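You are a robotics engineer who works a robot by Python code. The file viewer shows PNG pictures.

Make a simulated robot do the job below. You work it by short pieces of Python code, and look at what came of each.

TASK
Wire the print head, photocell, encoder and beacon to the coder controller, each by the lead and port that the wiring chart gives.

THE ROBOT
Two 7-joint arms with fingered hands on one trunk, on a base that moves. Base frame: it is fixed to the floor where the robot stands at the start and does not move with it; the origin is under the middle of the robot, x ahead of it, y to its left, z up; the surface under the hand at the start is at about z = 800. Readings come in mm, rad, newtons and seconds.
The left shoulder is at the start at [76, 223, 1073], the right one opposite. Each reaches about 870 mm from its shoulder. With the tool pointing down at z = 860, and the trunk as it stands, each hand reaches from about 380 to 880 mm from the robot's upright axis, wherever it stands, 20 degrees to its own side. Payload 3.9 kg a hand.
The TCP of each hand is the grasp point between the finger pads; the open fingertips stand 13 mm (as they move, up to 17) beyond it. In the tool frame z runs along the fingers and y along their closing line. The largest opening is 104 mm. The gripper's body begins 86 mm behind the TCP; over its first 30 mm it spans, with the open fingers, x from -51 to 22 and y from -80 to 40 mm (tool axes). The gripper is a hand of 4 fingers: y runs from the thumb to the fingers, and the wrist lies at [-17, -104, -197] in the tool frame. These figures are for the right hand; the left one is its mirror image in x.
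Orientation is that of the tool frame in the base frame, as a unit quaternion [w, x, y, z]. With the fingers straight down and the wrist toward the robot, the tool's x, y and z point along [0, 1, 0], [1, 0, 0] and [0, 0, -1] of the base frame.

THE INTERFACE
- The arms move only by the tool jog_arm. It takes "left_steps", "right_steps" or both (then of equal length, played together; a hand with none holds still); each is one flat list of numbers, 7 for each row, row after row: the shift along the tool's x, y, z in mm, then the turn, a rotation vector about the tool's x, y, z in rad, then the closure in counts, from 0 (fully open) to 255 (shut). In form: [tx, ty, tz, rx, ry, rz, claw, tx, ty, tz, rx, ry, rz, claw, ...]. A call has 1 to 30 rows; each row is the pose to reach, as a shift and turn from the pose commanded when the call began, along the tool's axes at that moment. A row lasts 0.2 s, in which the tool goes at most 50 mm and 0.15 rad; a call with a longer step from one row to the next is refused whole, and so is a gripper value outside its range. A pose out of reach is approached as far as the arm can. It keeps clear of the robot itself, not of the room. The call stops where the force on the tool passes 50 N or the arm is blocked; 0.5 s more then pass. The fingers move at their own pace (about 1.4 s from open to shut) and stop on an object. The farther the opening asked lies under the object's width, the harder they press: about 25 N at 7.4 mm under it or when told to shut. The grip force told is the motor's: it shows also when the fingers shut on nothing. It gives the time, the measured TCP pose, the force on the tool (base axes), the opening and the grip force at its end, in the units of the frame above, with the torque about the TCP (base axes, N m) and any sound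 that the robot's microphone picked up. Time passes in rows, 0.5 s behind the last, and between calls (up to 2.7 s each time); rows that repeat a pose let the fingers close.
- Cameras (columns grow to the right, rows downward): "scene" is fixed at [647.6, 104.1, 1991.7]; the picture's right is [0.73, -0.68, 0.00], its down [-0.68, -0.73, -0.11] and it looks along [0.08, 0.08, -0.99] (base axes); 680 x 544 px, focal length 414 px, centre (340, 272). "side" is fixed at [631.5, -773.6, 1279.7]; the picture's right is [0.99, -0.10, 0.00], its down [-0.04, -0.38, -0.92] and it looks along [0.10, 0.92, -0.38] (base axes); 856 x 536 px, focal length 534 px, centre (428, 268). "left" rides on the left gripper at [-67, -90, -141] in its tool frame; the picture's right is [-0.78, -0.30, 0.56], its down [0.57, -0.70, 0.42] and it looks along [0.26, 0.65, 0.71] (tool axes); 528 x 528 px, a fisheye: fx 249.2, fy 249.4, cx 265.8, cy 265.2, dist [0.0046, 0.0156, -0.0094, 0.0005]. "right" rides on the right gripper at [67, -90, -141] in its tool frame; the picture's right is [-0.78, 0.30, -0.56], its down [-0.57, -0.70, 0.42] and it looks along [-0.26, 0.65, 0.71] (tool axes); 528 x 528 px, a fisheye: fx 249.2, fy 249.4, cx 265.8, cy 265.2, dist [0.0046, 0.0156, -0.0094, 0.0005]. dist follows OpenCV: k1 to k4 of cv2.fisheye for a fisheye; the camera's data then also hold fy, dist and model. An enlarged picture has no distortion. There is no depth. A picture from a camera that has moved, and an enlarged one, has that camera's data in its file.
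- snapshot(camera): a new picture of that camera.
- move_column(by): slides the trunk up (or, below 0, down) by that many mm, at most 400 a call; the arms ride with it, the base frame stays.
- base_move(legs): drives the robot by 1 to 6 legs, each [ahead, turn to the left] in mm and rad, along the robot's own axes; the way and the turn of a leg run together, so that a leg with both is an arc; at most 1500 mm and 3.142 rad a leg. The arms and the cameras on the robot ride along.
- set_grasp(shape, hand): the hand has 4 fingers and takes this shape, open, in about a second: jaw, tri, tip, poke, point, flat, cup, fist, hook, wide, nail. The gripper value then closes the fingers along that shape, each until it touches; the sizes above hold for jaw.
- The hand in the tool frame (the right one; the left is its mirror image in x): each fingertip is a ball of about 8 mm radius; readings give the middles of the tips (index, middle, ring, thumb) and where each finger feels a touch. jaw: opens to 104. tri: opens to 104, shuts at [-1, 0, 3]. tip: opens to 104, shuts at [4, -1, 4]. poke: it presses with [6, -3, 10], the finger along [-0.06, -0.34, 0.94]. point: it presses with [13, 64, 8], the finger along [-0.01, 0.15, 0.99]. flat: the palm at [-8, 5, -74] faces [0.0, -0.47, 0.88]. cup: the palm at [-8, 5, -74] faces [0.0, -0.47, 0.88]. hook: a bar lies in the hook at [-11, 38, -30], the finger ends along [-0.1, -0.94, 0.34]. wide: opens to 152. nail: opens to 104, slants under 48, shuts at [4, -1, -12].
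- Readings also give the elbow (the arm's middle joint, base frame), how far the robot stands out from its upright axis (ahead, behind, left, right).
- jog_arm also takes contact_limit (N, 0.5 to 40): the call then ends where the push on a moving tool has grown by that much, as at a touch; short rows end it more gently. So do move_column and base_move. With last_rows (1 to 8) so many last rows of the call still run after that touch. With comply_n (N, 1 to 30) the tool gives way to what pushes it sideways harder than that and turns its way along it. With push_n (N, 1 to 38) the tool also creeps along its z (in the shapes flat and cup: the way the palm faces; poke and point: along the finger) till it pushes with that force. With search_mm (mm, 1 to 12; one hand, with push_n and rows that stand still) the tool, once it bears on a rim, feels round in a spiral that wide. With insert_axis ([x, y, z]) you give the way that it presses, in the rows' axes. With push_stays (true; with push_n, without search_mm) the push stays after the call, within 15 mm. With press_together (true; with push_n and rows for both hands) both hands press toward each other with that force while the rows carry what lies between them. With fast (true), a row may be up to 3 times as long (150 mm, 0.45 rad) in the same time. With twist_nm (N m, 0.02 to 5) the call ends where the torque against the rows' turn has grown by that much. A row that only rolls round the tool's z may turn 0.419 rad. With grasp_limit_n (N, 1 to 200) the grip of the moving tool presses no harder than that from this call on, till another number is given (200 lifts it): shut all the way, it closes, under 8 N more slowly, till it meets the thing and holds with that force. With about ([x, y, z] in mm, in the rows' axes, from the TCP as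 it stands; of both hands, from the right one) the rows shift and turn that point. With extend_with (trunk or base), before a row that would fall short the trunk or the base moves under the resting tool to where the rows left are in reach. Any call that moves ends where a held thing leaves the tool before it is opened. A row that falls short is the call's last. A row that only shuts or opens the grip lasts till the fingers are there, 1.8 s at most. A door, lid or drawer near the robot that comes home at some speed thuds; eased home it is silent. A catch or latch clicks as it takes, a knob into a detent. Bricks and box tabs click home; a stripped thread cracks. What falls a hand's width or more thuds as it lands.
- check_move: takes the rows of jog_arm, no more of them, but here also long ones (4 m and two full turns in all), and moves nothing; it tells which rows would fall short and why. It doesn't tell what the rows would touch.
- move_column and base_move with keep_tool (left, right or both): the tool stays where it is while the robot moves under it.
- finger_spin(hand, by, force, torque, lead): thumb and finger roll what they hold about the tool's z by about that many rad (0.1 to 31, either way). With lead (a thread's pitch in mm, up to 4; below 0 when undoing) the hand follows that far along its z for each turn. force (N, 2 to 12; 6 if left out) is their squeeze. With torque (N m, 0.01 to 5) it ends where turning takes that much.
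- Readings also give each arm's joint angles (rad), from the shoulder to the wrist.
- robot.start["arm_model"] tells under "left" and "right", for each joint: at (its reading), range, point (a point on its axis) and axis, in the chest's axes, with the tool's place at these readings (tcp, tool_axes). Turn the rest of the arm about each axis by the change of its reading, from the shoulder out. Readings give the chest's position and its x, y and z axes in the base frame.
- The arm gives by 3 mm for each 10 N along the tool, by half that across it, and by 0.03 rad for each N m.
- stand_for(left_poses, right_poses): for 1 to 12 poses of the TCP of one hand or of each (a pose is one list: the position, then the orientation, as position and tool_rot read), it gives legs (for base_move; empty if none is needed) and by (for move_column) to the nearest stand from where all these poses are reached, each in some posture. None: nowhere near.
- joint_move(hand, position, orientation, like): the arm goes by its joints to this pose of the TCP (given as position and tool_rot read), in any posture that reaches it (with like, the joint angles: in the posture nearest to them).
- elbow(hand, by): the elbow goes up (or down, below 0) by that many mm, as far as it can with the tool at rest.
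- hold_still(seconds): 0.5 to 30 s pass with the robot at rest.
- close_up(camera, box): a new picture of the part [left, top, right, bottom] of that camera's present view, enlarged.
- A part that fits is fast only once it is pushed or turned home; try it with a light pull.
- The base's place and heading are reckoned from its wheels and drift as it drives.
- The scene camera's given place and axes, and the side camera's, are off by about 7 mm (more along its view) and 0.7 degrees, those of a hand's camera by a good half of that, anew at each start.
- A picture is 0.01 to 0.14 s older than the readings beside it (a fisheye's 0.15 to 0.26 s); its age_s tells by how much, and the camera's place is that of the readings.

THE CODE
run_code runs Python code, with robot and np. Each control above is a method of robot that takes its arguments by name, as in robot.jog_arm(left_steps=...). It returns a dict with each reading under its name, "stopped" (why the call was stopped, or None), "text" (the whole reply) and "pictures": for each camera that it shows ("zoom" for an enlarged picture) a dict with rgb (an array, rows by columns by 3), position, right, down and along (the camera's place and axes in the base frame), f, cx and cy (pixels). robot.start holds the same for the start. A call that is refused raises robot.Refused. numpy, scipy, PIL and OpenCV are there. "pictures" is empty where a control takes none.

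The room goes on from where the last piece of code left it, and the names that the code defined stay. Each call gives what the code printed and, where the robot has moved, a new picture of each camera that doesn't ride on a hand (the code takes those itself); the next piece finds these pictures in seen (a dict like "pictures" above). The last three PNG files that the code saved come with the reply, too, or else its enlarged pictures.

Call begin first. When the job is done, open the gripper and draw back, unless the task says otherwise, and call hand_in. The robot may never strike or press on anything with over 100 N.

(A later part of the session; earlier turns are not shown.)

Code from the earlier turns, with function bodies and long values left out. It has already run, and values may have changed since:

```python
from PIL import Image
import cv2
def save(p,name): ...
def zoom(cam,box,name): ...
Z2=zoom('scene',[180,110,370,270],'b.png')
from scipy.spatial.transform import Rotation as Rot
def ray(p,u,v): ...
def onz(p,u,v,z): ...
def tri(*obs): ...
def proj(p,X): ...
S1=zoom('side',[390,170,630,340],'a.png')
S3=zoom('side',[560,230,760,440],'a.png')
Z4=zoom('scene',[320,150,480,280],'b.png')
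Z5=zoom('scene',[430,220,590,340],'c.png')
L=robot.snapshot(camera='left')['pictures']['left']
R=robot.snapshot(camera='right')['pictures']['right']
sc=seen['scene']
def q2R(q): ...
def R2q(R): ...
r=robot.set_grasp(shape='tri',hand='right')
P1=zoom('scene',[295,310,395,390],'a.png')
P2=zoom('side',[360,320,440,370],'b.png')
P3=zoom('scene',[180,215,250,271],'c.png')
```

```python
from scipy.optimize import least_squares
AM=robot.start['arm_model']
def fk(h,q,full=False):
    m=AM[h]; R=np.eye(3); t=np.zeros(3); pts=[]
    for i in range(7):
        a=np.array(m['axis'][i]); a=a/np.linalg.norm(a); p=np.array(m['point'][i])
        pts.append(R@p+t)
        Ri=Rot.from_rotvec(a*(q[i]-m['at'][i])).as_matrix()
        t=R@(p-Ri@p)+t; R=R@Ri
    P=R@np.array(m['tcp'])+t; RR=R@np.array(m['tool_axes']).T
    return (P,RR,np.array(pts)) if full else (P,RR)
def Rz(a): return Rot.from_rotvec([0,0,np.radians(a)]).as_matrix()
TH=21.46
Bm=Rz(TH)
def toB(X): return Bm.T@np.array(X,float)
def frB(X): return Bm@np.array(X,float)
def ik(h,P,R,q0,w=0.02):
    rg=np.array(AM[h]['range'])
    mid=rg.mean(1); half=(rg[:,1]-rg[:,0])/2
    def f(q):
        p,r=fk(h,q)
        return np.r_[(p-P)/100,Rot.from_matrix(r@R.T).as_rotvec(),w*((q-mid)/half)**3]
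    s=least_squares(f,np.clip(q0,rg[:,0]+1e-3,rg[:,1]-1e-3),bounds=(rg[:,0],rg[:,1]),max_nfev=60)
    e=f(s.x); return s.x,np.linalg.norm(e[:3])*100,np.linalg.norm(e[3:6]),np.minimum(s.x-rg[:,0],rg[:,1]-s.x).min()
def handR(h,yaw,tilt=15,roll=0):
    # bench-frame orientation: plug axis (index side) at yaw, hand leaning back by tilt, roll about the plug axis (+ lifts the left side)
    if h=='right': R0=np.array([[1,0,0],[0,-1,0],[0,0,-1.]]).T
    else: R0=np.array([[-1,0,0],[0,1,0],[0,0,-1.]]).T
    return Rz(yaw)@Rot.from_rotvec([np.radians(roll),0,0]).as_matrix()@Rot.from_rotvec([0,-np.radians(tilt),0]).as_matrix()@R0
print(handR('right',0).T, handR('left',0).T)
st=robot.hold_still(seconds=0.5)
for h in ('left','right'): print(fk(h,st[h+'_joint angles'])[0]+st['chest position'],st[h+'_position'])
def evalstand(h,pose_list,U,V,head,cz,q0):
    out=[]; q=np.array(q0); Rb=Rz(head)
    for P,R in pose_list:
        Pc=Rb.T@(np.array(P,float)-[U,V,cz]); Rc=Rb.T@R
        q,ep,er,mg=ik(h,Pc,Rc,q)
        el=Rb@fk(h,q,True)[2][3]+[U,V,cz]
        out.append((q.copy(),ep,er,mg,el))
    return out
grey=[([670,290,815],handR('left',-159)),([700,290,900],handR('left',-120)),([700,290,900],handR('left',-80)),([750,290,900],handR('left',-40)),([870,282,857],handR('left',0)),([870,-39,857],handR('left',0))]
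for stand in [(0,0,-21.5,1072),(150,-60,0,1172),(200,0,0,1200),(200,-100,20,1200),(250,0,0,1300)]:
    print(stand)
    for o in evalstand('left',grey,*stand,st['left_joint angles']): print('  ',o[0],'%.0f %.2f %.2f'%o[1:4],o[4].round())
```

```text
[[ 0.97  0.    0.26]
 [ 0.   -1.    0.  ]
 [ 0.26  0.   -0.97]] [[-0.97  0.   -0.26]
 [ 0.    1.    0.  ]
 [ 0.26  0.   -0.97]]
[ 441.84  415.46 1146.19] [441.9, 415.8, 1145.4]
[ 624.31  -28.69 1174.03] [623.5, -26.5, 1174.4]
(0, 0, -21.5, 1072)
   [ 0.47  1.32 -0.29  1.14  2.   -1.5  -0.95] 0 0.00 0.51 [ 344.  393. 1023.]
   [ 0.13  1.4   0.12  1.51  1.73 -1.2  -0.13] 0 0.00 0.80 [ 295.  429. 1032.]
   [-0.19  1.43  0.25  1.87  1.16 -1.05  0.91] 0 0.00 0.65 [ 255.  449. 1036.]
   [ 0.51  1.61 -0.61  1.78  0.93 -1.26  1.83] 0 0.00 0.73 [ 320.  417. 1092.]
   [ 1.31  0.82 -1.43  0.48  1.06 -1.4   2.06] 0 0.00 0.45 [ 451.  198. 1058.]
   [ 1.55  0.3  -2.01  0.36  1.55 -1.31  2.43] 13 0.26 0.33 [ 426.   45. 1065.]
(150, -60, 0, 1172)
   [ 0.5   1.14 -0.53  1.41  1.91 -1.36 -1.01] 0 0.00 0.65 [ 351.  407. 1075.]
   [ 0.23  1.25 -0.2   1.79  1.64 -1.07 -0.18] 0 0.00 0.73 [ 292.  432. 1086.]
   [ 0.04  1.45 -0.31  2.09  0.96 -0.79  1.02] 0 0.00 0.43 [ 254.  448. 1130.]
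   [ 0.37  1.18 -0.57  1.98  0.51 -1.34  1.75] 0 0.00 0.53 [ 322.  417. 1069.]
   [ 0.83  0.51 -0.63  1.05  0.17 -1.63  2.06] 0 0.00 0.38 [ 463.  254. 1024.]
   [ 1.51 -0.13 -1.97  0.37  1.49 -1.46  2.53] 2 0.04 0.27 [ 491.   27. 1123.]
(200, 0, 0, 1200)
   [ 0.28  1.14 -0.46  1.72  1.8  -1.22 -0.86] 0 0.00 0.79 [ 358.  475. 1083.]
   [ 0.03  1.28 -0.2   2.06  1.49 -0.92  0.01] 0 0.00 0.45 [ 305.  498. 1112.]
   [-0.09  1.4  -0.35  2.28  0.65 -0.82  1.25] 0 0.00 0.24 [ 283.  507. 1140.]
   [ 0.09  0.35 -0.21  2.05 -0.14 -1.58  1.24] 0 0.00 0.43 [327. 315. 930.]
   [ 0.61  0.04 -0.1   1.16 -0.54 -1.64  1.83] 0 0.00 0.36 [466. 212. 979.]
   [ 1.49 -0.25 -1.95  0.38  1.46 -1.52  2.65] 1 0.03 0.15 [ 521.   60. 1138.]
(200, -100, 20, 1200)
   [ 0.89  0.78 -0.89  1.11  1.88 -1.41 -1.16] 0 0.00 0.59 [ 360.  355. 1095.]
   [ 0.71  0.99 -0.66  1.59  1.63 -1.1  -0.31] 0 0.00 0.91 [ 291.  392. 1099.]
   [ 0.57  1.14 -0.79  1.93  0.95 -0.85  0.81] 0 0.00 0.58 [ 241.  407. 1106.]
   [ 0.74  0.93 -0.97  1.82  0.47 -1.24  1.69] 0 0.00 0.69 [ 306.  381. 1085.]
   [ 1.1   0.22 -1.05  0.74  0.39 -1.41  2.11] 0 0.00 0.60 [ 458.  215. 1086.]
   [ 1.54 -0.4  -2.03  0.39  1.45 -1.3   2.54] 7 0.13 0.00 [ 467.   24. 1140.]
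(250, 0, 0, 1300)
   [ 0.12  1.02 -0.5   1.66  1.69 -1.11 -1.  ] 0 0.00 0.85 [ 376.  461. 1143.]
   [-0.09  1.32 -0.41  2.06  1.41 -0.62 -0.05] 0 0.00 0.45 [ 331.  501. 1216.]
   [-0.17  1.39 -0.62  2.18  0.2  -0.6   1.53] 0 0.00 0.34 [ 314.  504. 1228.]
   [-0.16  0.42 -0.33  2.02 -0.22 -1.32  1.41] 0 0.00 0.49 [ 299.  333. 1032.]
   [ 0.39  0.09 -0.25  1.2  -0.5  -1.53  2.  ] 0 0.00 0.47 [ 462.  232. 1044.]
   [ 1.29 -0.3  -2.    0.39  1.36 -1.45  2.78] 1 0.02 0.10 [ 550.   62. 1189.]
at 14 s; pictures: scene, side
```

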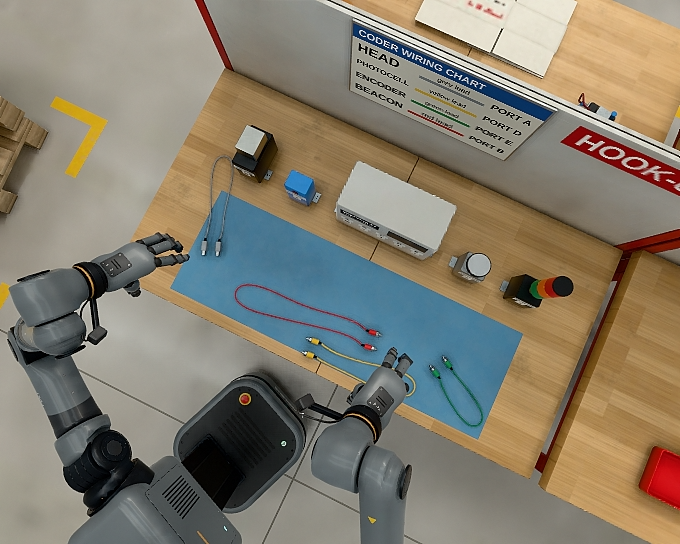

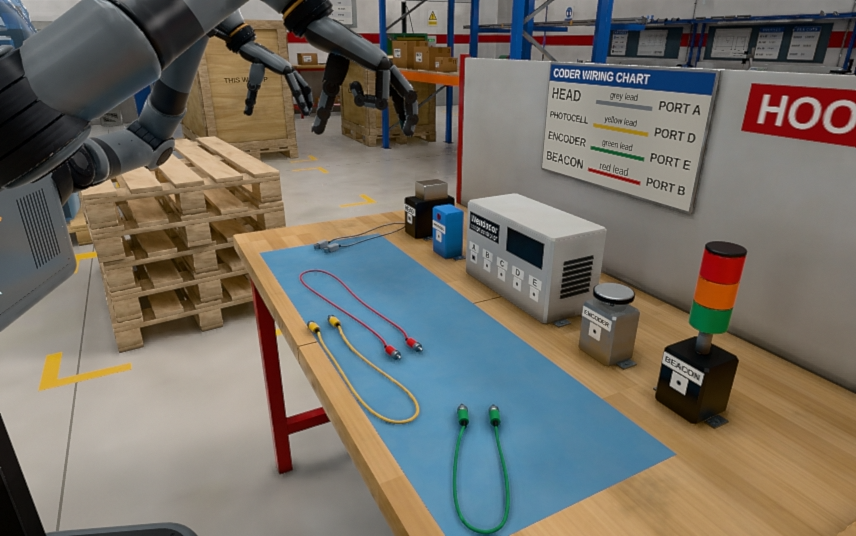

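```python
ST={'r':st}
CL={'left':0,'right':0}
def upd(r):
    if 'left_position' in r: ST['r']=r
    return r
def pose(h):
    r=ST['r']; return np.array(r[h+'_position'],float),q2R(r[h+'_tool_rot'])
def poseB(h):
    P,R=pose(h); return toB(P),Bm.T@R
def brief(h,r=None):
    r=r or ST['r']; P=toB(r[h+'_position'])
    print(h,'B',P.round(1),'F',toB(r[h+'_contact_force']).round(1),'gap',r[h+'_finger_gap'],'grip',r[h+'_grip_force'],'q',np.array(r[h+'_joint angles']),'stop:',r['stopped'])
    ex=[l for l in r['text'].split('\n') if not any(l.startswith(k) for k in ('time_s','left_','right_','trunk','robot x','stands','chest','left joints','right joints'))]
    ex+=[l for l in r['text'].split('\n') if 'touch' in l and l.startswith(h)]
    if ex: print('   ',ex)
def path_poses(P0,R0,wps,step,ang):
    out=[]
    for P1,R1 in wps:
        rv=Rot.from_matrix(R0.T@R1).as_rotvec()
        n=max(1,int(np.ceil(np.linalg.norm(P1-P0)/step)),int(np.ceil(np.linalg.norm(rv)/ang)))
        for i in range(1,n+1): out.append((P0+(P1-P0)*i/n,R0@Rot.from_rotvec(rv*i/n).as_matrix()))
        P0,R0=P1,R1
    return out
def rows_for(P0,R0,ps,c):
    rows=[]
    for P,R in ps: rows+=list(R0.T@(P-P0))+list(Rot.from_matrix(R0.T@R).as_rotvec())+[c]
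    return [float(x) for x in rows]
def go(h,wps,c=None,step=30,ang=0.1,check=False,quiet=False,**kw):
    # wps: list of (P,R) in the bench frame
    if c is not None and not check: CL[h]=c
    P0,R0=poseB(h); wps=[(np.array(P,float),R) for P,R in wps]
    ps=path_poses(P0,R0,wps,step,ang)
    if check:
        ps=path_poses(P0,R0,wps,80,0.3)
        print(robot.check_move(**{h+'_steps':rows_for(P0,R0,ps,CL[h])})['text']); return
    while ps:
        ch,ps=ps[:20],ps[20:]
        P0,R0=poseB(h)
        r=upd(robot.jog_arm(**{h+'_steps':rows_for(P0,R0,ch,CL[h])},**kw))
        if r['stopped']: break
    if not quiet or r['stopped']: brief(h)
    return r
def shift(h,d,c=None,step=30,quiet=False,hold=0,**kw):
    # relative to the commanded pose, bench axes
    if c is not None: CL[h]=c
    P0,R0=poseB(h); d=np.array(d,float); n=max(1,int(np.ceil(np.linalg.norm(d)/step)))
    rows=[]
    for i in list(range(1,n+1))+[n]*hold: rows+=list(R0.T@d*i/n)+[0,0,0,CL[h]]
    r=upd(robot.jog_arm(**{h+'_steps':[float(x) for x in rows]},**kw))
    if not quiet or r['stopped']: brief(h)
    return r
def snap(cam,name=None):
    p=robot.snapshot(camera=cam)['pictures'][cam]
    if name: save(p,name)
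    return p
def look(cam,XB,half,name=None):
    p=snap(cam); u,v=proj(p,frB(XB)); H,W=p['rgb'].shape[:2]
    hw=half*W/H
    box=[max(0,u-hw),max(0,v-half),min(W,u+hw),min(H,v+half)]
    z=robot.close_up(camera=cam,box=[int(round(b)) for b in box])['pictures']['zoom']
    if name: save(z,name)
    return z
upd(robot.set_grasp(shape='tri',hand='left'))
print(poseB('left'))
Rn=handR('left',-90,0)
go('left',[([690,330,930],Rn)],check=True)
go('left',[([690,330,930],Rn)])
La=snap('left','a.png')
Lb=look('left',[893,282,855],40,'b.png')
Lc=look('left',[660,285,812],45,'c.png')
```

```text
(array([ 563.39,  225.3 , 1145.4 ]), array([[ 0.36,  0.93,  0.  ],
       [ 0.93, -0.36,  0.  ],
       [ 0.  ,  0.  , -1.  ]]))
every row is in reach
left fingertips at the last pose, as now bent (base frame): [[580.0, 570.0, 928.0], [573.0, 591.0, 927.0], [504.0, 585.0, 982.0], [465.0, 537.0, 930.0]]
left B [687.3 329.  929.7] F [-0.5  0.3  0.7] gap 103.6 grip 0.0 q [ 0.01  1.21  0.35  1.84  0.98 -1.42  0.48] stop: None
at 18 s; pictures: scene, side, a.png, b.png, c.png
```

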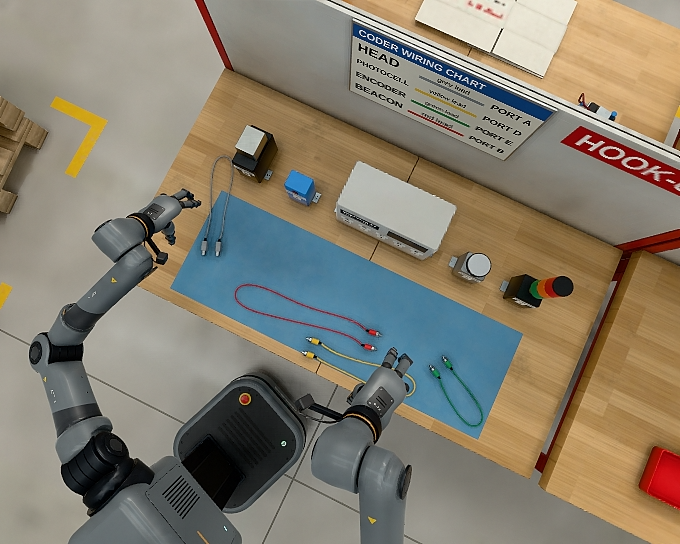

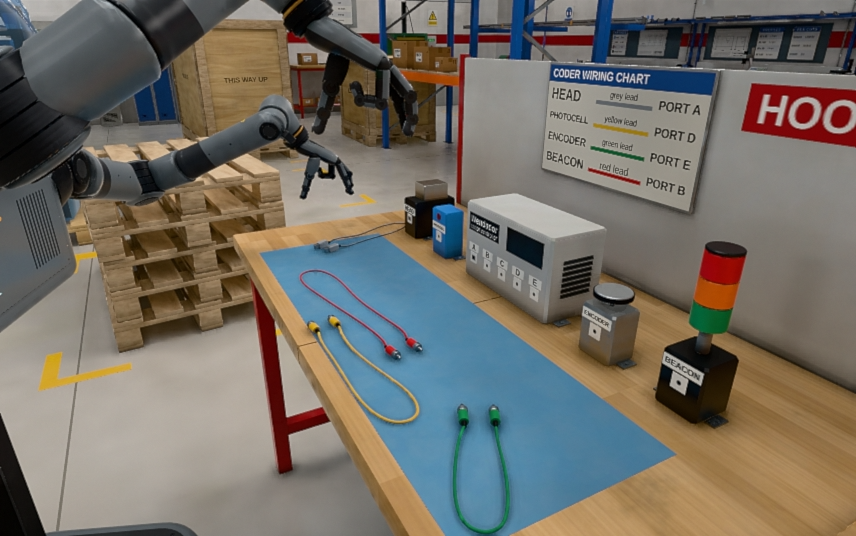

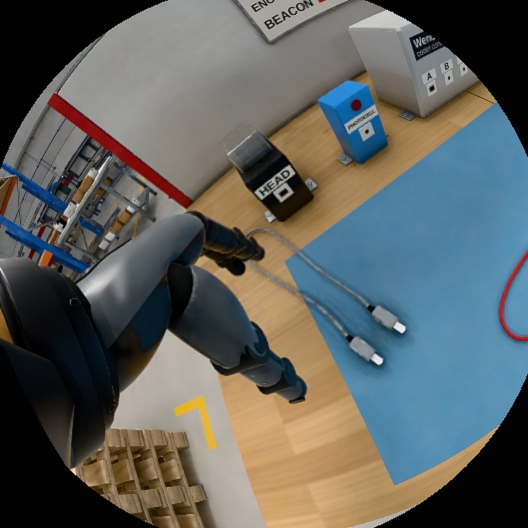

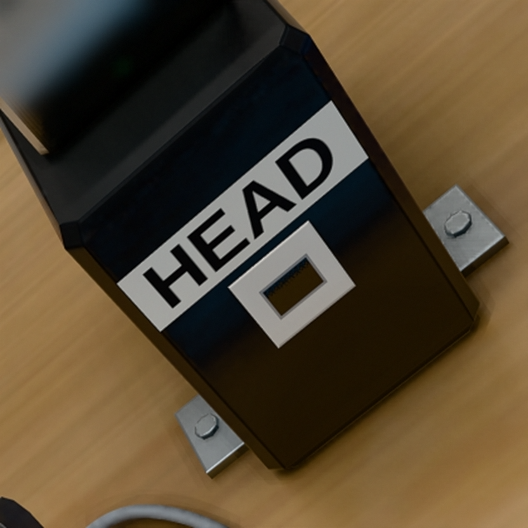

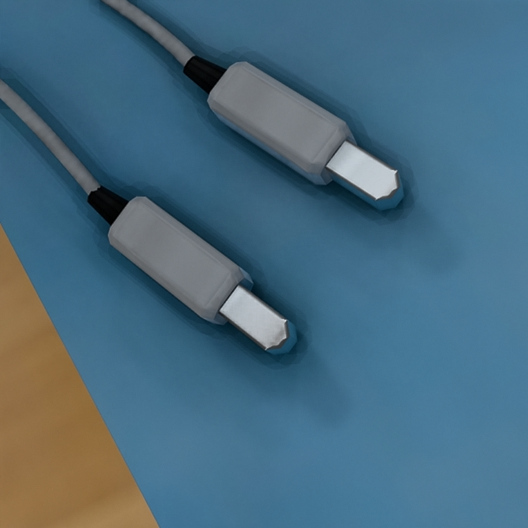

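```python
def projN(p,X):
    d=X-np.array(p['position']); c=np.stack([d@p['right'],d@p['down'],d@p['along']],-1)
    if 'dist' in p:
        K=np.array([[p['f'],0,p['cx']],[0,p.get('fy',p['f']),p['cy']],[0,0,1.]])
        return cv2.fisheye.distortPoints((c[...,:2]/c[...,2:]).reshape(1,-1,2),K,np.array(p['dist'],float)).reshape(X.shape[:-1]+(2,))
    return np.stack([p['cx']+p['f']*c[...,0]/c[...,2],p['cy']+p['f']*c[...,1]/c[...,2]],-1)
def rect(p,C,ex,ey,half,s=10,grid=10):
    n=int(2*half*s); g=(np.arange(n)-n/2)/s
    X=np.array(C,float)+g[None,:,None]*np.array(ex,float)+g[:,None,None]*np.array(ey,float)
    uv=projN(p,X@Bm.T).astype(np.float32)
    im=cv2.remap(p['rgb'],uv[...,0],uv[...,1],cv2.INTER_CUBIC)
    if grid:
        for k in np.arange(-(half//grid)*grid,half+.1,grid):
            i=int(n/2+k*s)
            cv2.line(im,(i,0),(i,8),(255,0,255),1); cv2.line(im,(0,i),(8,i),(255,0,255),1)
        cv2.drawMarker(im,(n//2,n//2),(255,0,255),cv2.MARKER_CROSS,8,1)
    return im
def onU(p,u,v,U):
    o,d=ray(p,u,v); o=toB(o); d=toB(d); return o+d*(U-o[0])/d[0]
def hcat(ims,name):
    H=max(i.shape[0] for i in ims)
    Image.fromarray(np.hstack([np.pad(i,((0,H-i.shape[0]),(0,4),(0,0))) for i in ims])).save(name)
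print(onU(Lb,293,285,893))
Sh=look('side',[893,282,855],20)
SA=look('side',[893,-39,855],20)
hcat([rect(Lb,onU(Lb,293,285,893),[0,-1,0],[0,0,-1],20),rect(Sh,[893,282,855],[0,-1,0],[0,0,-1],20),rect(SA,[893,-39,855],[0,-1,0],[0,0,-1],20)],'a.png')
Sg=look('side',[655,285,812],16,'b.png')
print(Sg['f'])
hcat([rect(Lc,[660,285,818],[0,-1,0],[-1,0,0],45,8)],'c.png')
```

```text
[893.   276.12 848.78]
8552.5
at 18 s; pictures: a.png, b.png, c.png
```

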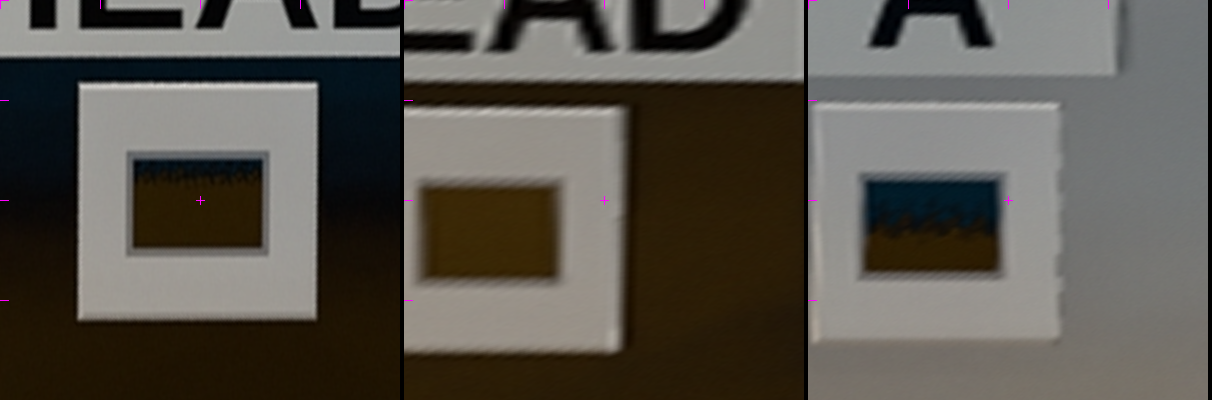

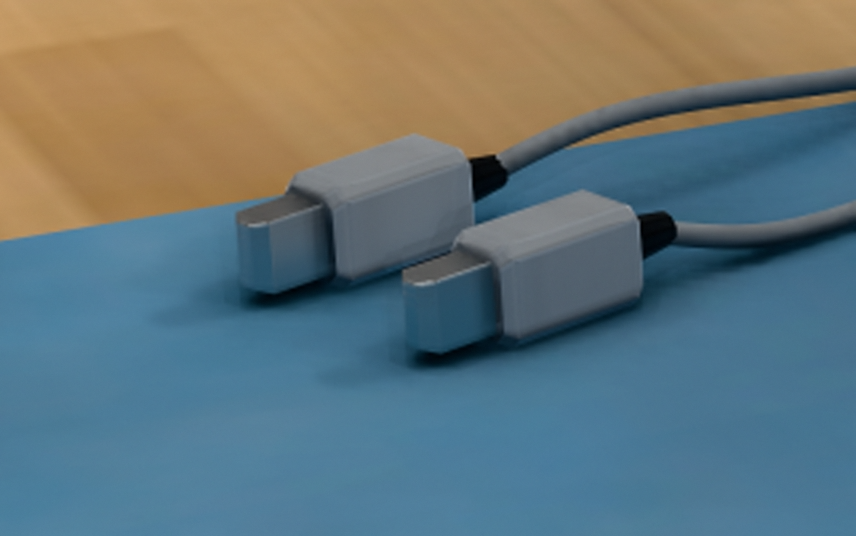

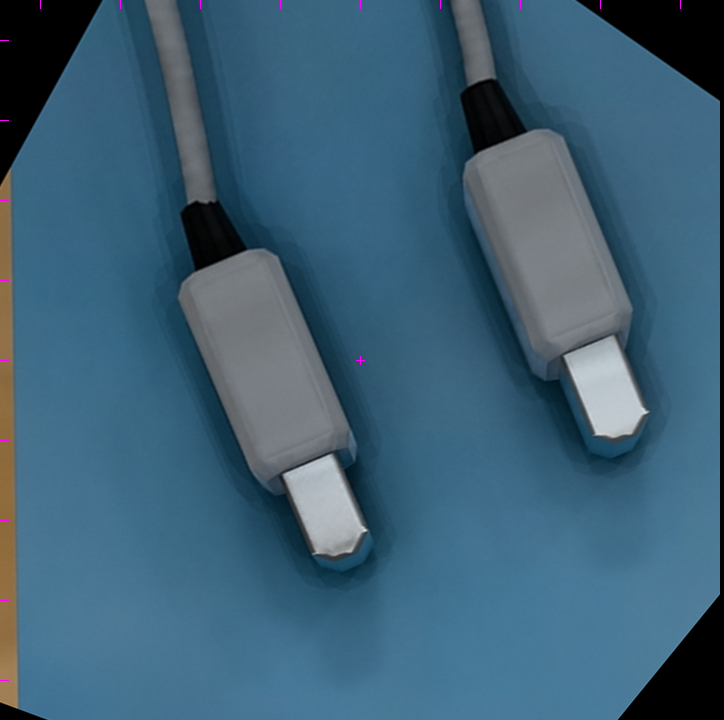

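```python
Rr=handR('right',0,0)
print(poseB('right'))
go('right',[([600,-350,1050],handR('right',10,0))],check=True)
go('right',[([600,-350,1050],handR('right',10,0))],c=215)
upd(robot.jog_arm(right_steps=[0,0,0,0,0,0,215]))
print(ST['r']['right_fingertips'],ST['r']['right_finger_gap'])
P,R=poseB('right')
z=look('side',P+[0,0,50],75,'a.png')
z2=look('right',P,60,'b.png')
```

```text
(array([ 570.41, -252.92, 1174.5 ]), array([[ 0.37,  0.93,  0.  ],
       [ 0.93, -0.37, -0.  ],
       [-0.  ,  0.  , -1.  ]]))
every row is in reach
right fingertips at the last pose, as now bent (base frame): [[728.0, -151.0, 1046.0], [709.0, -164.0, 1045.0], [658.0, -117.0, 1103.0], [655.0, -56.0, 1048.0]]
right B [ 600.5 -350.5 1047.7] F [-0.3 -0.4  0. ] gap 16.4 grip 0.0 q [ 1.82  0.61 -1.27  0.86 -2.05  1.85 -1.64] stop: None
[[7.9, 15.8, 4.2], [-11.1, 15.6, 4.2], [-30.0, -6.5, -53.7], [-0.1, -17.4, 3.0]] 16.6
at 21 s; pictures: scene, side, a.png, b.png
```

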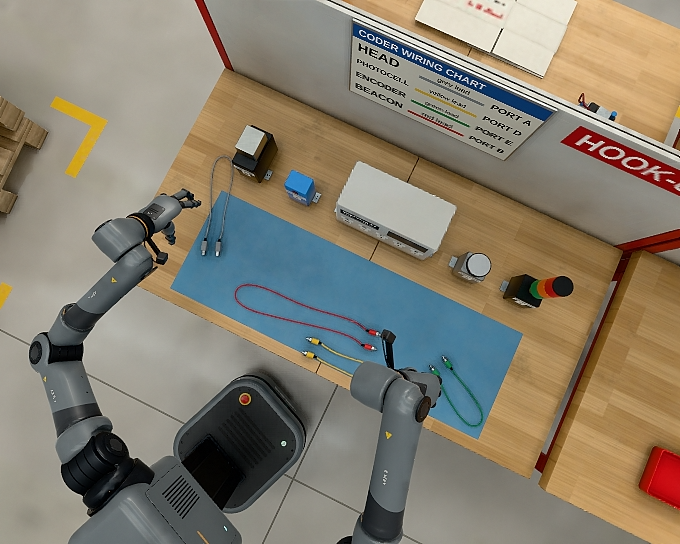

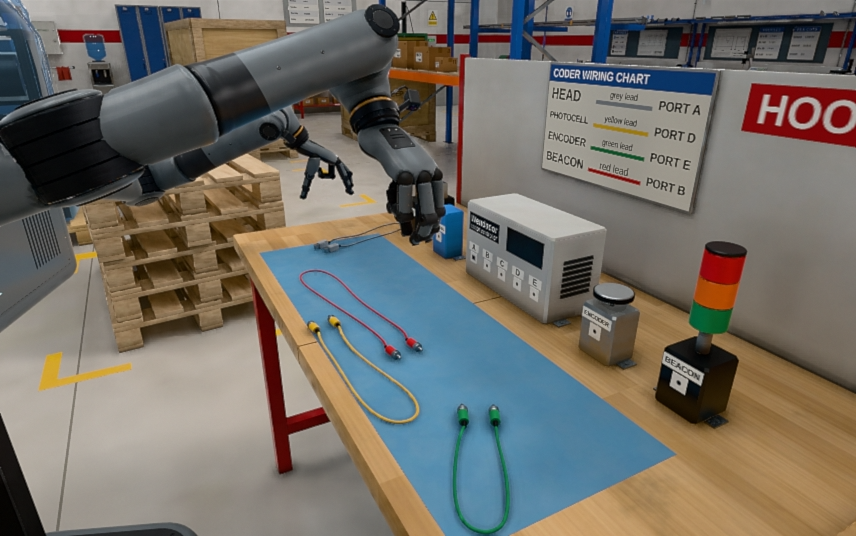

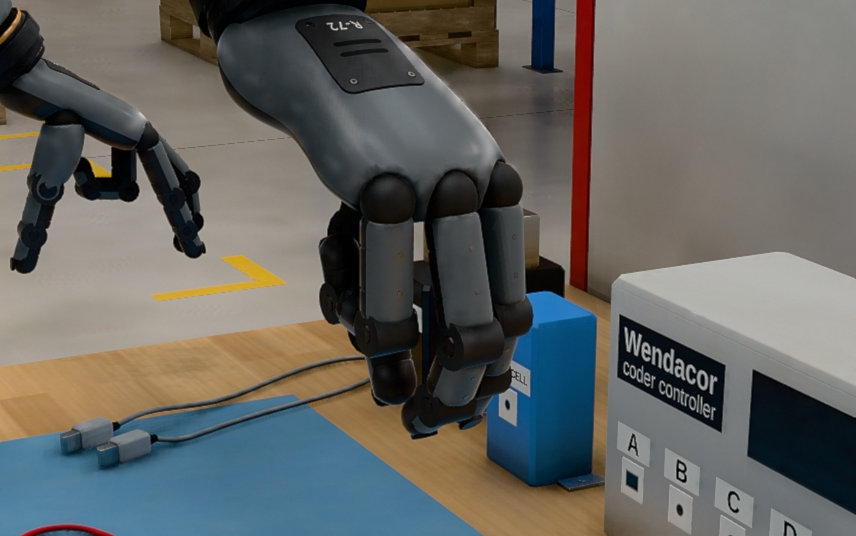

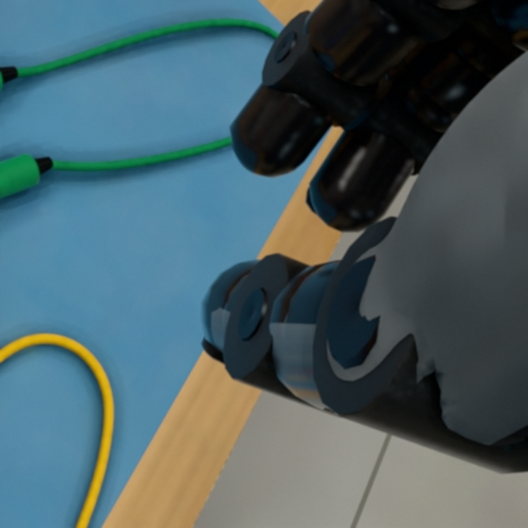

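```python
sc=robot.start['pictures']['scene']; sd=robot.start['pictures']['side']
X,e=tri((sc,245,399),(L,492,391)); print('button',X,e)
for uv in [(250,373),(305,425),(175,440),(240,510)]: print(onz(sc,*uv,X[2]))
print('leg foot',toB(onz(sd,285,472,0)))
for uv in [(135,283),(540,485),(226,68),(620,247)]: print(toB(onz(sc,*uv,806)))
import time
def bestroll(h,P,stand,q0,rolls,tilt=10):
    best=None
    for ro in rolls:
        o=evalstand(h,[(P,handR(h,0,tilt,ro))],*stand,q0)[0]
        if o[1]<2 and o[2]<0.02 and (best is None or o[3]>best[1][3]): best=(ro,o)
    return best
t=time.time()
qL=np.array([0.83,0.51,-0.63,1.05,0.17,-1.63,2.06])
for stand in [(150,-100,0,1100),(200,-150,0,1100),(200,-200,0,1100),(200,-200,20,1100),(200,-200,-20,1100),(150,-150,-21.5,1100),(100,-100,-21.5,1100),(200,-150,0,1200),(200,-150,0,1000)]:
    a=evalstand('left',[([670,290,815],handR('left',-159,10))],*stand,[0.5,1.14,-0.53,1.41,1.91,-1.36,-1.01])[0]
    b=evalstand('left',[([875,282,855],handR('left',0,10)),([875,-39,855],handR('left',0,10))],*stand,qL)
    print(stand,['%.0f %.2f %.2f'%o[1:4] for o in [a]+b],b[1][0],b[1][4].round())
print(time.time()-t)
```

```text
button [160.86 133.77 285.61] [9.2, 9.2]
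[234.39 192.97 285.61]
[ 260.94 -108.08  285.61]
[-156.03  199.86  285.61]
[-139.81 -172.67  285.61]
leg foot [512.55 461.77   0.  ]
[478.16 436.15 806.  ]
[ 473.14 -825.68  806.  ]
[1176.99  505.29  806.  ]
[1181.74 -782.19  806.  ]
(150, -100, 0, 1100) ['0 0.00 0.61', '0 0.00 0.39', '0 0.00 0.37'] [ 1.58  0.01 -1.71  0.44  1.34 -1.64  2.37] [ 509.   12. 1086.]
(200, -150, 0, 1100) ['0 0.00 0.57', '0 0.00 0.29', '0 0.00 0.05'] [ 0.97 -0.15 -0.2   0.93 -0.5  -1.96  1.95] [515. -20. 953.]
(200, -200, 0, 1100) ['0 0.00 0.49', '0 0.00 0.40', '0 0.00 0.09'] [ 0.9  -0.14 -0.08  1.02 -0.63 -1.91  1.82] [508. -59. 938.]
(200, -200, 20, 1100) ['0 0.00 0.45', '0 0.00 0.58', '0 0.00 0.23'] [ 1.65 -0.17 -1.71  0.47  1.32 -1.56  2.28] [ 493.  -28. 1088.]
(200, -200, -20, 1100) ['0 0.00 0.37', '0 0.00 0.44', '0 0.00 0.17'] [ 0.72 -0.17  0.46  1.41 -1.06 -1.83  1.51] [ 515. -143.  897.]
(150, -150, -21.5, 1100) ['0 0.00 0.45', '0 0.00 0.37', '0 0.00 0.24'] [ 0.92 -0.15  0.6   1.11 -1.13 -1.76  1.64] [ 499. -120.  939.]
(100, -100, -21.5, 1100) ['0 0.00 0.54', '0 0.00 0.48', '0 0.00 0.28'] [ 1.14 -0.01  0.58  0.64 -1.02 -1.73  1.88] [493. -65. 999.]
(200, -150, 0, 1200) ['0 0.00 0.64', '0 0.00 0.47', '0 0.00 0.19'] [ 0.91 -0.03 -0.53  0.82 -0.15 -1.82  2.19] [ 513.    9. 1037.]
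(200, -150, 0, 1000) ['0 0.00 0.47', '0 0.00 0.21', '0 0.00 0.00'] [ 1.16 -0.27  0.14  0.91 -0.82 -2.01  1.74] [525. -57. 900.]
3.814784526824951
at 21 s; pictures: none, as the robot has not moved
```

```python
PORT={'head':[893,278,851],'photo':[893,116,851],'A':[893,-42,851],'B':[893,-94,851],'C':[893,-146,851],'D':[893,-198,851],'E':[893,-250,851],'enc':[893,-406,851],'bea':[893,-567,851]}
PORT={k:np.array(v,float) for k,v in PORT.items()}
def find_port(p,name,C=None,half=24):
    C=PORT[name] if C is None else np.array(C,float); s=8
    im=rect(p,C,[0,-1,0],[0,0,-1],half,s,0); g=cv2.GaussianBlur(im.astype(np.float32).mean(2),(0,0),1.2)
    hi=np.percentile(g,88); m=(g<0.6*hi).astype(np.uint8)
    n,lab,stt,cen=cv2.connectedComponentsWithStats(m)
    A0=125 if name in('head','A') else 27
    best=None
    for i in range(1,n):
        a=stt[i,4]/s/s; w,hh=stt[i,2]/s,stt[i,3]/s
        if 0.55*A0<a<1.6*A0 and a/(w*hh)>0.68 and 0.6<w/hh<1.9 and stt[i,0]>0 and stt[i,1]>0 and stt[i,0]+stt[i,2]<g.shape[0] and stt[i,1]+stt[i,3]<g.shape[0]:
            d=np.linalg.norm(cen[i]-g.shape[0]/2)
            if best is None or d<best[0]: best=(d,cen[i],a)
    if best is None: return None,im
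    c=(best[1]-g.shape[0]/2)/s; X=C+np.array([0,-c[0],-c[1]])
    cv2.drawMarker(im,tuple(int(x) for x in best[1]),(255,0,0),cv2.MARKER_CROSS,10,1)
    return proj(p,frB(X)),im
def zoom_at(cam,p0,XB,half):
    u,v=proj(p0,frB(XB)); H,W=p0['rgb'].shape[:2]; hw=half*W/H
    if not(0<u<W and 0<v<H): return None
    if cam in('left','right') and np.hypot(u-264,v-264)>262: return None
    box=[max(0,u-hw),max(0,v-half),min(W,u+hw),min(H,v+half)]
    return robot.close_up(camera=cam,box=[int(round(b)) for b in box])['pictures']['zoom']
OBS=[]
def observe(cam,names,stand=0):
    p0=snap(cam); ims=[]; got=[]
    for nm in names:
        d=toB(p0['position'])-PORT[nm]; dist=np.linalg.norm(d)
        if cam in('left','right') and (-d[0]/dist<0.25 or (frB(-d)@p0['along'])/dist<0.5): continue
        z=zoom_at(cam,p0,PORT[nm],max(14,p0['f']*36/dist))
        if z is None: continue
        uv,im=find_port(z,nm); ims.append(cv2.resize(im,(128,128),interpolation=cv2.INTER_AREA))
        if uv is None: continue
        o,dd=ray(z,*uv); got.append(nm)
        OBS.append(dict(cam=cam,name=nm,o=o,d=dd,R=pose(cam)[1] if cam in('left','right') else np.eye(3),stand=stand))
    row=np.zeros((128,128*9,3),np.uint8)
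    for i,im in enumerate(ims): row[:,i*128:(i+1)*128]=im
    print(cam,got); return row
t=time.time()
rows=[observe('left',['head','photo','A','B','C'])]
for P,R in [([740,260,900],handR('left',-120,0,0)),([740,100,900],handR('left',-70,10,0)),([700,100,930],handR('left',-35,10,-20))]:
    go('left',[(P,R)]); upd(robot.hold_still(seconds=0.5))
    rows.append(observe('left',['head','photo','A','B','C','D','E']))
Image.fromarray(np.vstack(rows)).save('a.png'); print(time.time()-t)
```

```text
left ['head', 'photo', 'A']
left B [742.9 260.8 898.8] F [0.6 0.8 0.5] gap 103.6 grip 0.0 q [ 0.34  1.18  0.05  1.57  1.22 -1.31 -0.07] stop: None
left ['photo', 'A', 'B', 'C', 'D', 'E']
left B [740.6  97.6 901.2] F [-0.4  0.6 -0.3] gap 103.6 grip 0.1 q [ 0.59  0.9  -0.31  1.77  0.53 -1.6   1.22] stop: None
left ['photo', 'A', 'B', 'C', 'D']
left B [697.4 101.8 931. ] F [-0.1 -0.3 -0.1] gap 103.6 grip 0.1 q [ 0.73  0.92 -0.29  1.73  0.81 -2.02  1.83] stop: None
left ['head', 'photo', 'A', 'B']
29.58119559288025
at 28 s; pictures: scene, side, a.png
```

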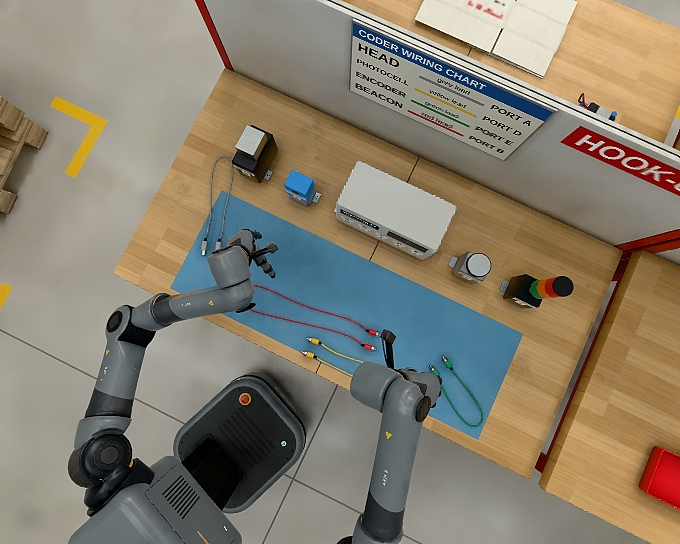

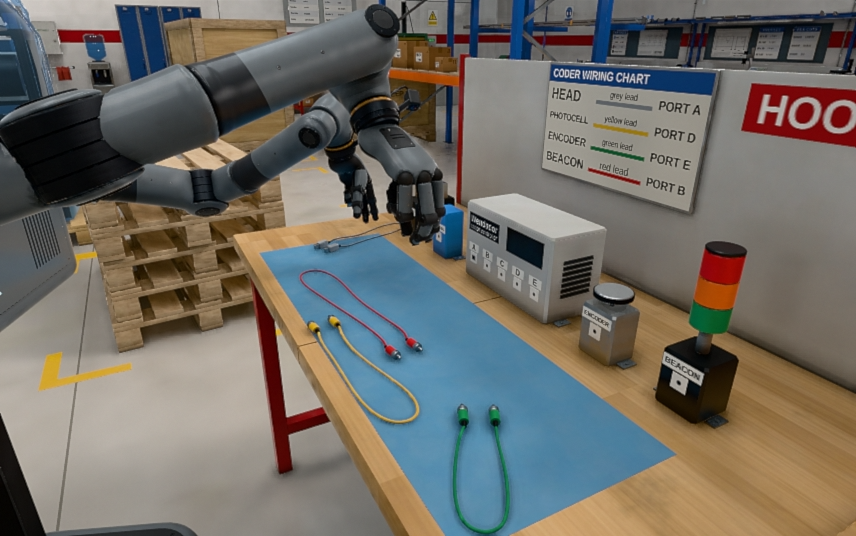

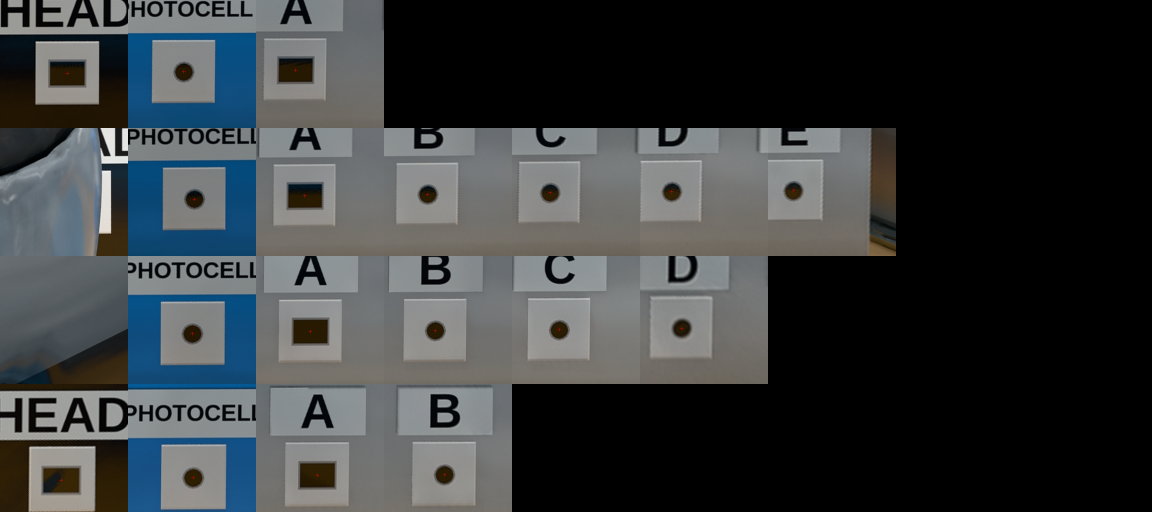

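```python
ALL=list(PORT)
rows=[]
for P,R in [([720,0,900],handR('left',-90,0,0)),([720,60,960],handR('left',-140,-15,-25)),([700,250,900],handR('left',-75,20,10))]:
    go('left',[(P,R)]); upd(robot.hold_still(seconds=0.5))
    rows.append(observe('left',ALL))
go('left',[([620,330,1000],handR('left',-110,0,0))])
for P,R in [([720,-330,930],handR('right',70,0,0)),([740,-420,900],handR('right',100,10,0)),([720,-250,900],handR('right',40,10,20)),([720,-200,940],handR('right',120,-10,20))]:
    go('right',[(P,R)]); upd(robot.hold_still(seconds=0.5))
    rows.append(observe('right',ALL))
go('right',[([520,-330,1150],handR('right',70,0,0))])
rows.append(observe('side',ALL))
Image.fromarray(np.vstack(rows)).save('a.png')
```

```text
left B [721.2   0.  900.1] F [-0.5  0.2 -0.1] gap 103.6 grip 0.1 q [ 0.88  0.98 -0.71  1.75  0.71 -1.51  1.13] stop: None
left ['A', 'B', 'C', 'D', 'E']
left B [721.7  58.7 959.6] F [ 0.5  0.  -0.2] gap 103.6 grip 0.0 q [ 1.15  1.02 -0.74  1.48  1.19 -1.68 -0.07] stop: None
left ['head', 'B', 'C', 'D', 'E', 'enc']
left B [699.6 250.  899.3] F [-0.7  0.1 -0.2] gap 103.6 grip 0.0 q [-0.29  1.38  0.23  2.03  0.81 -0.9   1.25] stop: None
left ['head', 'photo', 'A', 'B', 'C']
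left B [ 618.6  330.9 1001. ] F [0.5 0.4 0.2] gap 103.6 grip 0.1 q [-0.47  1.4   0.85  1.96  1.49 -1.33  0.17] stop: None
right B [ 721.7 -328.9  929.6] F [0.4 0.9 0.4] gap 16.8 grip 0.0 q [ 1.58  0.39 -1.14  0.45 -1.9   1.06 -2.76] stop: None
right ['B', 'C', 'D', 'E', 'enc']
right B [ 724.1 -350.3  922.7] F [-0.2 -0.9 -0.6] gap 16.8 grip 0.0 q [ 1.55  0.4  -1.15  0.35 -1.73  0.98 -3.01] stop: None
    ['right hand out of reach, approached as far as the arm can: row 2 (row 2: joint 7 at its end (1 is at the shoulder); short by 11.0 mm and 0.052 rad)']
right ['A', 'B', 'C', 'D', 'E', 'enc']
right B [ 723.5 -314.2  914.8] F [ 0.7 -0.3  0.3] gap 16.8 grip 0.0 q [ 1.64  0.18 -1.15  0.04 -1.74  1.07 -2.81] stop: None
    ['right hand out of reach, approached as far as the arm can: row 4 (row 4: joint 4 at its end (1 is at the shoulder); short by 12.0 mm and 0.087 rad)']
right ['A', 'B', 'C', 'D', 'E', 'enc']
right B [ 721.4 -305.7  913.9] F [ 0.1  0.4 -0.7] gap 16.8 grip 0.2 q [ 1.62  0.18 -1.1   0.06 -1.78  1.06 -2.86] stop: None
    ['right hand out of reach, approached as far as the arm can: row 1 (row 1: joint 4 at its end (1 is at the shoulder); short by 3.0 mm and 0.035 rad)']
right ['A', 'B', 'C', 'D', 'E', 'enc']
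right B [ 522.4 -328.8 1150.3] F [ 0.2 -0.2 -0.4] gap 16.8 grip 0.1 q [ 1.74  1.1  -1.05  1.43 -1.71  1.53 -2.45] stop: None
side ['head', 'photo', 'A', 'B', 'C', 'D', 'E', 'enc', 'bea']
at 52 s; pictures: scene, side, a.png
```

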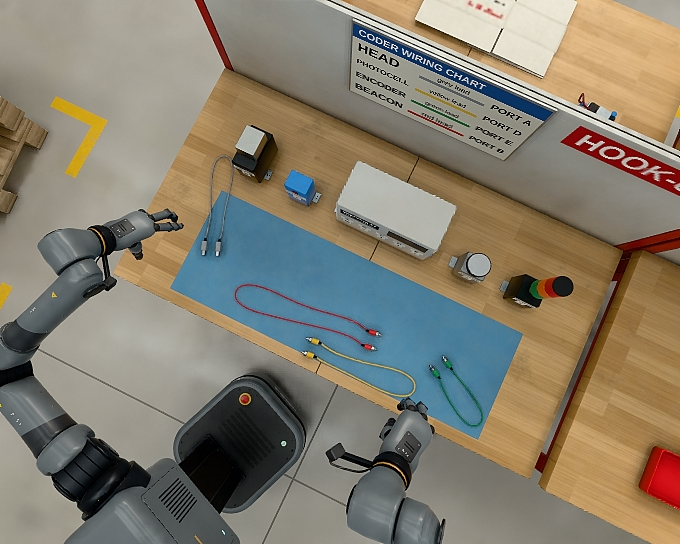

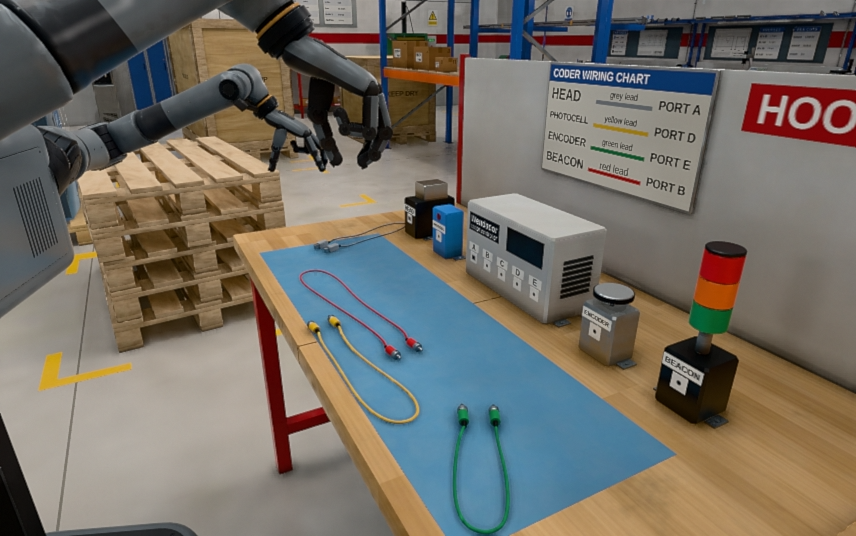

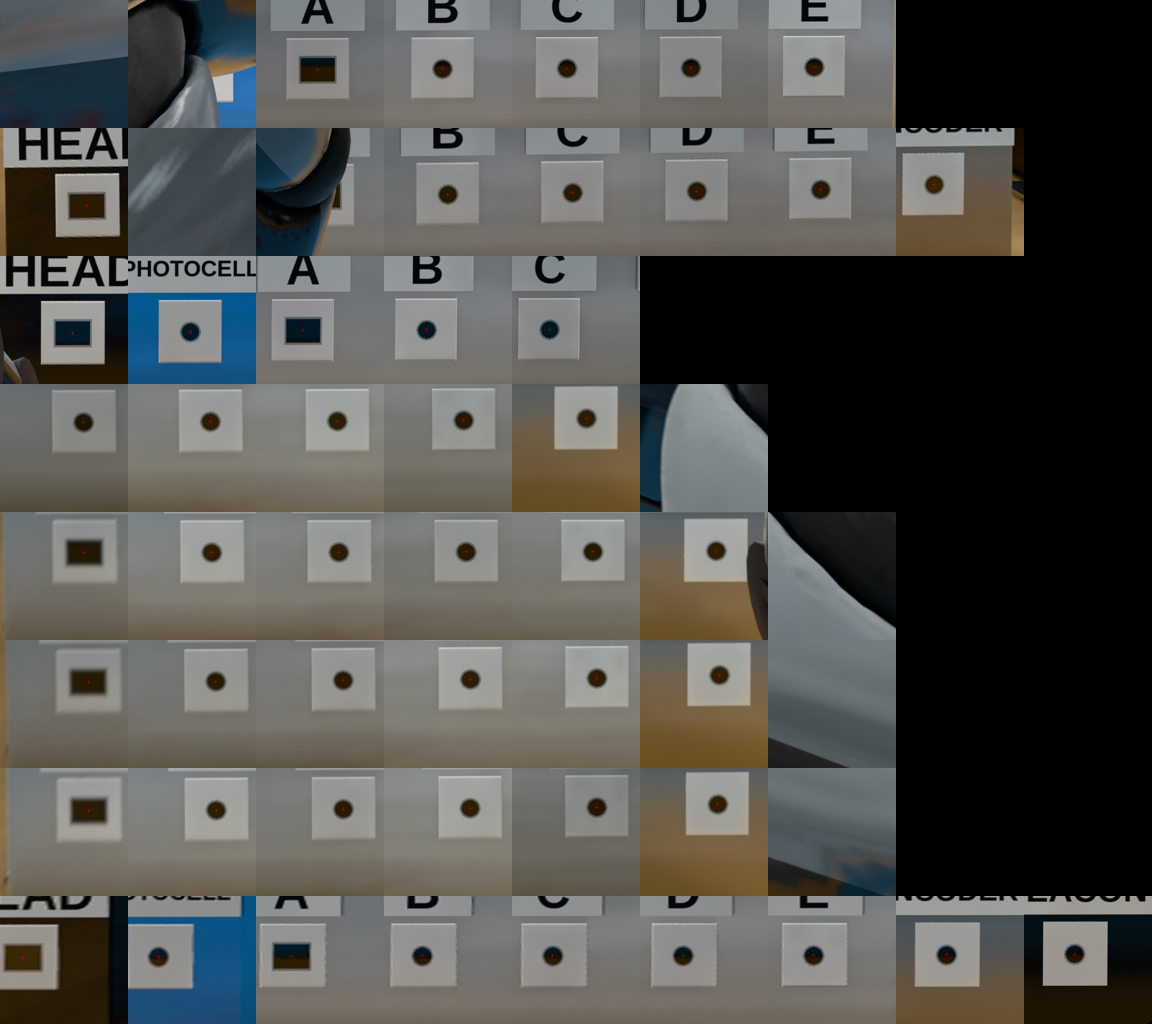

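```python
for nm,(p,u,v) in {'head':(Z2,241,214),'photo':(Z2,414,298),'A':(Z4,119,298.5),'B':(Z4,189.5,332),'C':(Z4,261,365),'D':(Z4,332,399),'E':(Z4,403,433),'enc':(Z5,156,262),'bea':(Z5,385,371)}.items():
    o,d=ray(p,u,v); OBS.append(dict(cam='scene',name=nm,o=o,d=d,R=np.eye(3),stand=0))
CAMS=['left','right','side','scene']
def ports_from(x):
    U0,sl,z,Vh,Vp,VC,pit,Ve,Vb=x
    Vs=dict(head=Vh,photo=Vp,A=VC+2*pit,B=VC+pit,C=VC,D=VC-pit,E=VC-2*pit,enc=Ve,bea=Vb)
    return {k:np.array([U0+sl*v/1000,v,z]) for k,v in Vs.items()}
def bundle(OBS,verbose=True):
    views=sorted({(o['cam'],tuple(np.round(o['o'],1))) for o in OBS if o['cam'] in('left','right')})
    vi={v:i for i,v in enumerate(views)}
    ns=max(o['stand'] for o in OBS)
    def res(x,show=False):
        Pt=ports_from(x[:9]); out=[]; S=x[33:33+3*ns].reshape(-1,3); Vw=x[33+3*ns:].reshape(-1,6)
        for o in OBS:
            c=x[9+6*CAMS.index(o['cam']):][:6]
            oo=o['o']+o['R']@c[:3]; dd=Rot.from_rotvec(o['R']@c[3:]/1000).apply(o['d'])
            X=Pt[o['name']]
            if o['cam'] in('left','right'):
                w=Vw[vi[(o['cam'],tuple(np.round(o['o'],1)))]]; oo=oo+w[:3]; dd=Rot.from_rotvec(w[3:]/1000).apply(dd)
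                if o['stand']>0:
                    s=S[o['stand']-1]; X=X+[s[0]+s[2]*X[1]/1000,s[1],0]
            e=np.cross(frB(X)-oo,dd); out+=list(e/0.25)
            if show and np.linalg.norm(e)>0.5: print(o['cam'],o['name'],e)
        for i,cn in enumerate(CAMS):
            c=x[9+6*i:][:6]; sg=(3,5) if i<2 else (6,9)
            out+=list(c[:3]/sg[0])+list(c[3:]/sg[1])
        out+=list((Vw/[.5,.5,.5,1.5,1.5,1.5]).ravel())
        return np.array(out)
    x0=np.r_[893,0,850,278,116,-146,52,-406,-567,np.zeros(24+3*ns+6*len(views))]
    s=least_squares(res,x0); x=s.x
    sd=np.sqrt(np.diag(np.linalg.inv(s.jac.T@s.jac)))
    if verbose:
        res(x,True); print('cost',s.cost,'ports',x[:9],sd[:9])
        for i,cn in enumerate(CAMS): print(cn,x[9+6*i:][:6],sd[9+6*i:][:6])
        print('stands',x[33:33+3*ns]); print('view rms',x[33+3*ns:].reshape(-1,6).std(0))
    return x
xb=bundle(OBS)
```

```text
scene head [ 0.45 -0.68 -0.25]
scene photo [-0.27  0.64  0.15]
scene enc [ 0.41 -0.29  0.16]
cost 37.250659160270885 ports [ 892.88   -6.81  849.33  272.24  111.58 -149.17   52.12 -409.66 -570.63] [0.66 2.12 1.12 0.61 0.54 0.71 0.11 1.14 1.52]
left [-2.58 -4.05 -7.17  7.1  -2.95  3.15] [0.62 0.74 1.17 1.44 1.12 1.92]
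right [ 2.07 -0.69  7.69  5.32 -0.79 -2.38] [1.07 1.14 1.46 3.9  2.05 2.42]
side [ 1.37 -6.3   0.84 -5.36 -2.24 -3.26] [3.45 3.13 4.19 2.52 5.76 2.09]
scene [  0.9    2.59 -11.36  -7.63  -1.07   6.66] [4.9  3.6  2.63 3.1  4.35 1.96]
stands []
view rms [0.18 0.21 0.19 0.75 0.6  0.59]
at 52 s; pictures: none, as the robot has not moved
```

```python
CORR={cn:xb[9+6*i:][:6].copy() for i,cn in enumerate(CAMS)}
PW={k:frB(v) for k,v in ports_from(xb[:9]).items()}
TH=21.85; Bm=Rz(TH)
PORT={k:toB(v) for k,v in PW.items()}; PORT0={k:v.copy() for k,v in PORT.items()}
print(PORT)
FIXT={'R':np.eye(3),'t':np.zeros(3)}   # world (start frame) -> present odometry frame
def fix(p,cam,Rt=None):
    if p.get('fixed'): return p
    c=CORR[cam]; R=(pose(cam)[1] if Rt is None else Rt) if cam in('left','right') else np.eye(3)
    q=dict(p); q['position']=np.array(p['position'])+R@c[:3]; dR=Rot.from_rotvec(R@c[3:]/1000).as_matrix()
    if cam in('side','scene'):
        q['position']=FIXT['R']@q['position']+FIXT['t']; dR=FIXT['R']@dR
    for k in('right','down','along'): q[k]=dR@np.array(p[k])
    q['fixed']=True; return q
def cam_pic(cam): return fix(robot.snapshot(camera=cam)['pictures'][cam],cam)
def view(cam,XB,mm,name=None):
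    p=cam_pic(cam); dist=np.linalg.norm(frB(XB)-p['position'])
    z=fix(zoom_at(cam,p,XB,max(10,p['f']*mm/dist)),cam)
    if name: save(z,name)
    return z
def top(p,C,half=45,s=8,grid=10): return rect(p,C,[0,-1,0],[-1,0,0],half,s,grid)
def topxy(C,px,py,half=45,s=8): return np.array([C[0]-(py/s-half),C[1]-(px/s-half),C[2]])
g1=view('left',[660,280,810],75)
go('left',[([640,300,900],handR('left',-150,0,0))]); upd(robot.hold_still(seconds=0.5))
g2=view('left',[660,280,810],75)
g3=view('scene',[660,280,810],70)
g4=view('side',[660,280,810],70)
C=[665,275,818]
hcat([top(g,C,40,6) for g in (g1,g2,g3)],'a.png')
hcat([top(g,C,40,6) for g in (g4,)],'b.png')
```

```text
{'head': array([892.86, 266.17, 849.33]), 'photo': array([892.86, 105.5 , 849.33]), 'A': array([892.86, -51.01, 849.33]), 'B': array([ 892.86, -103.13,  849.33]), 'C': array([ 892.86, -155.25,  849.33]), 'D': array([ 892.86, -207.37,  849.33]), 'E': array([ 892.86, -259.49,  849.33]), 'enc': array([ 892.86, -415.75,  849.33]), 'bea': array([ 892.86, -576.72,  849.33])}
left B [640.7 300.3 899.7] F [-0.4 -0.7 -0.2] gap 103.6 grip 0.1 q [-0.18  1.39  0.38  1.7   1.81 -1.27 -0.67] stop: None
at 54 s; pictures: scene, side, a.png, b.png
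```

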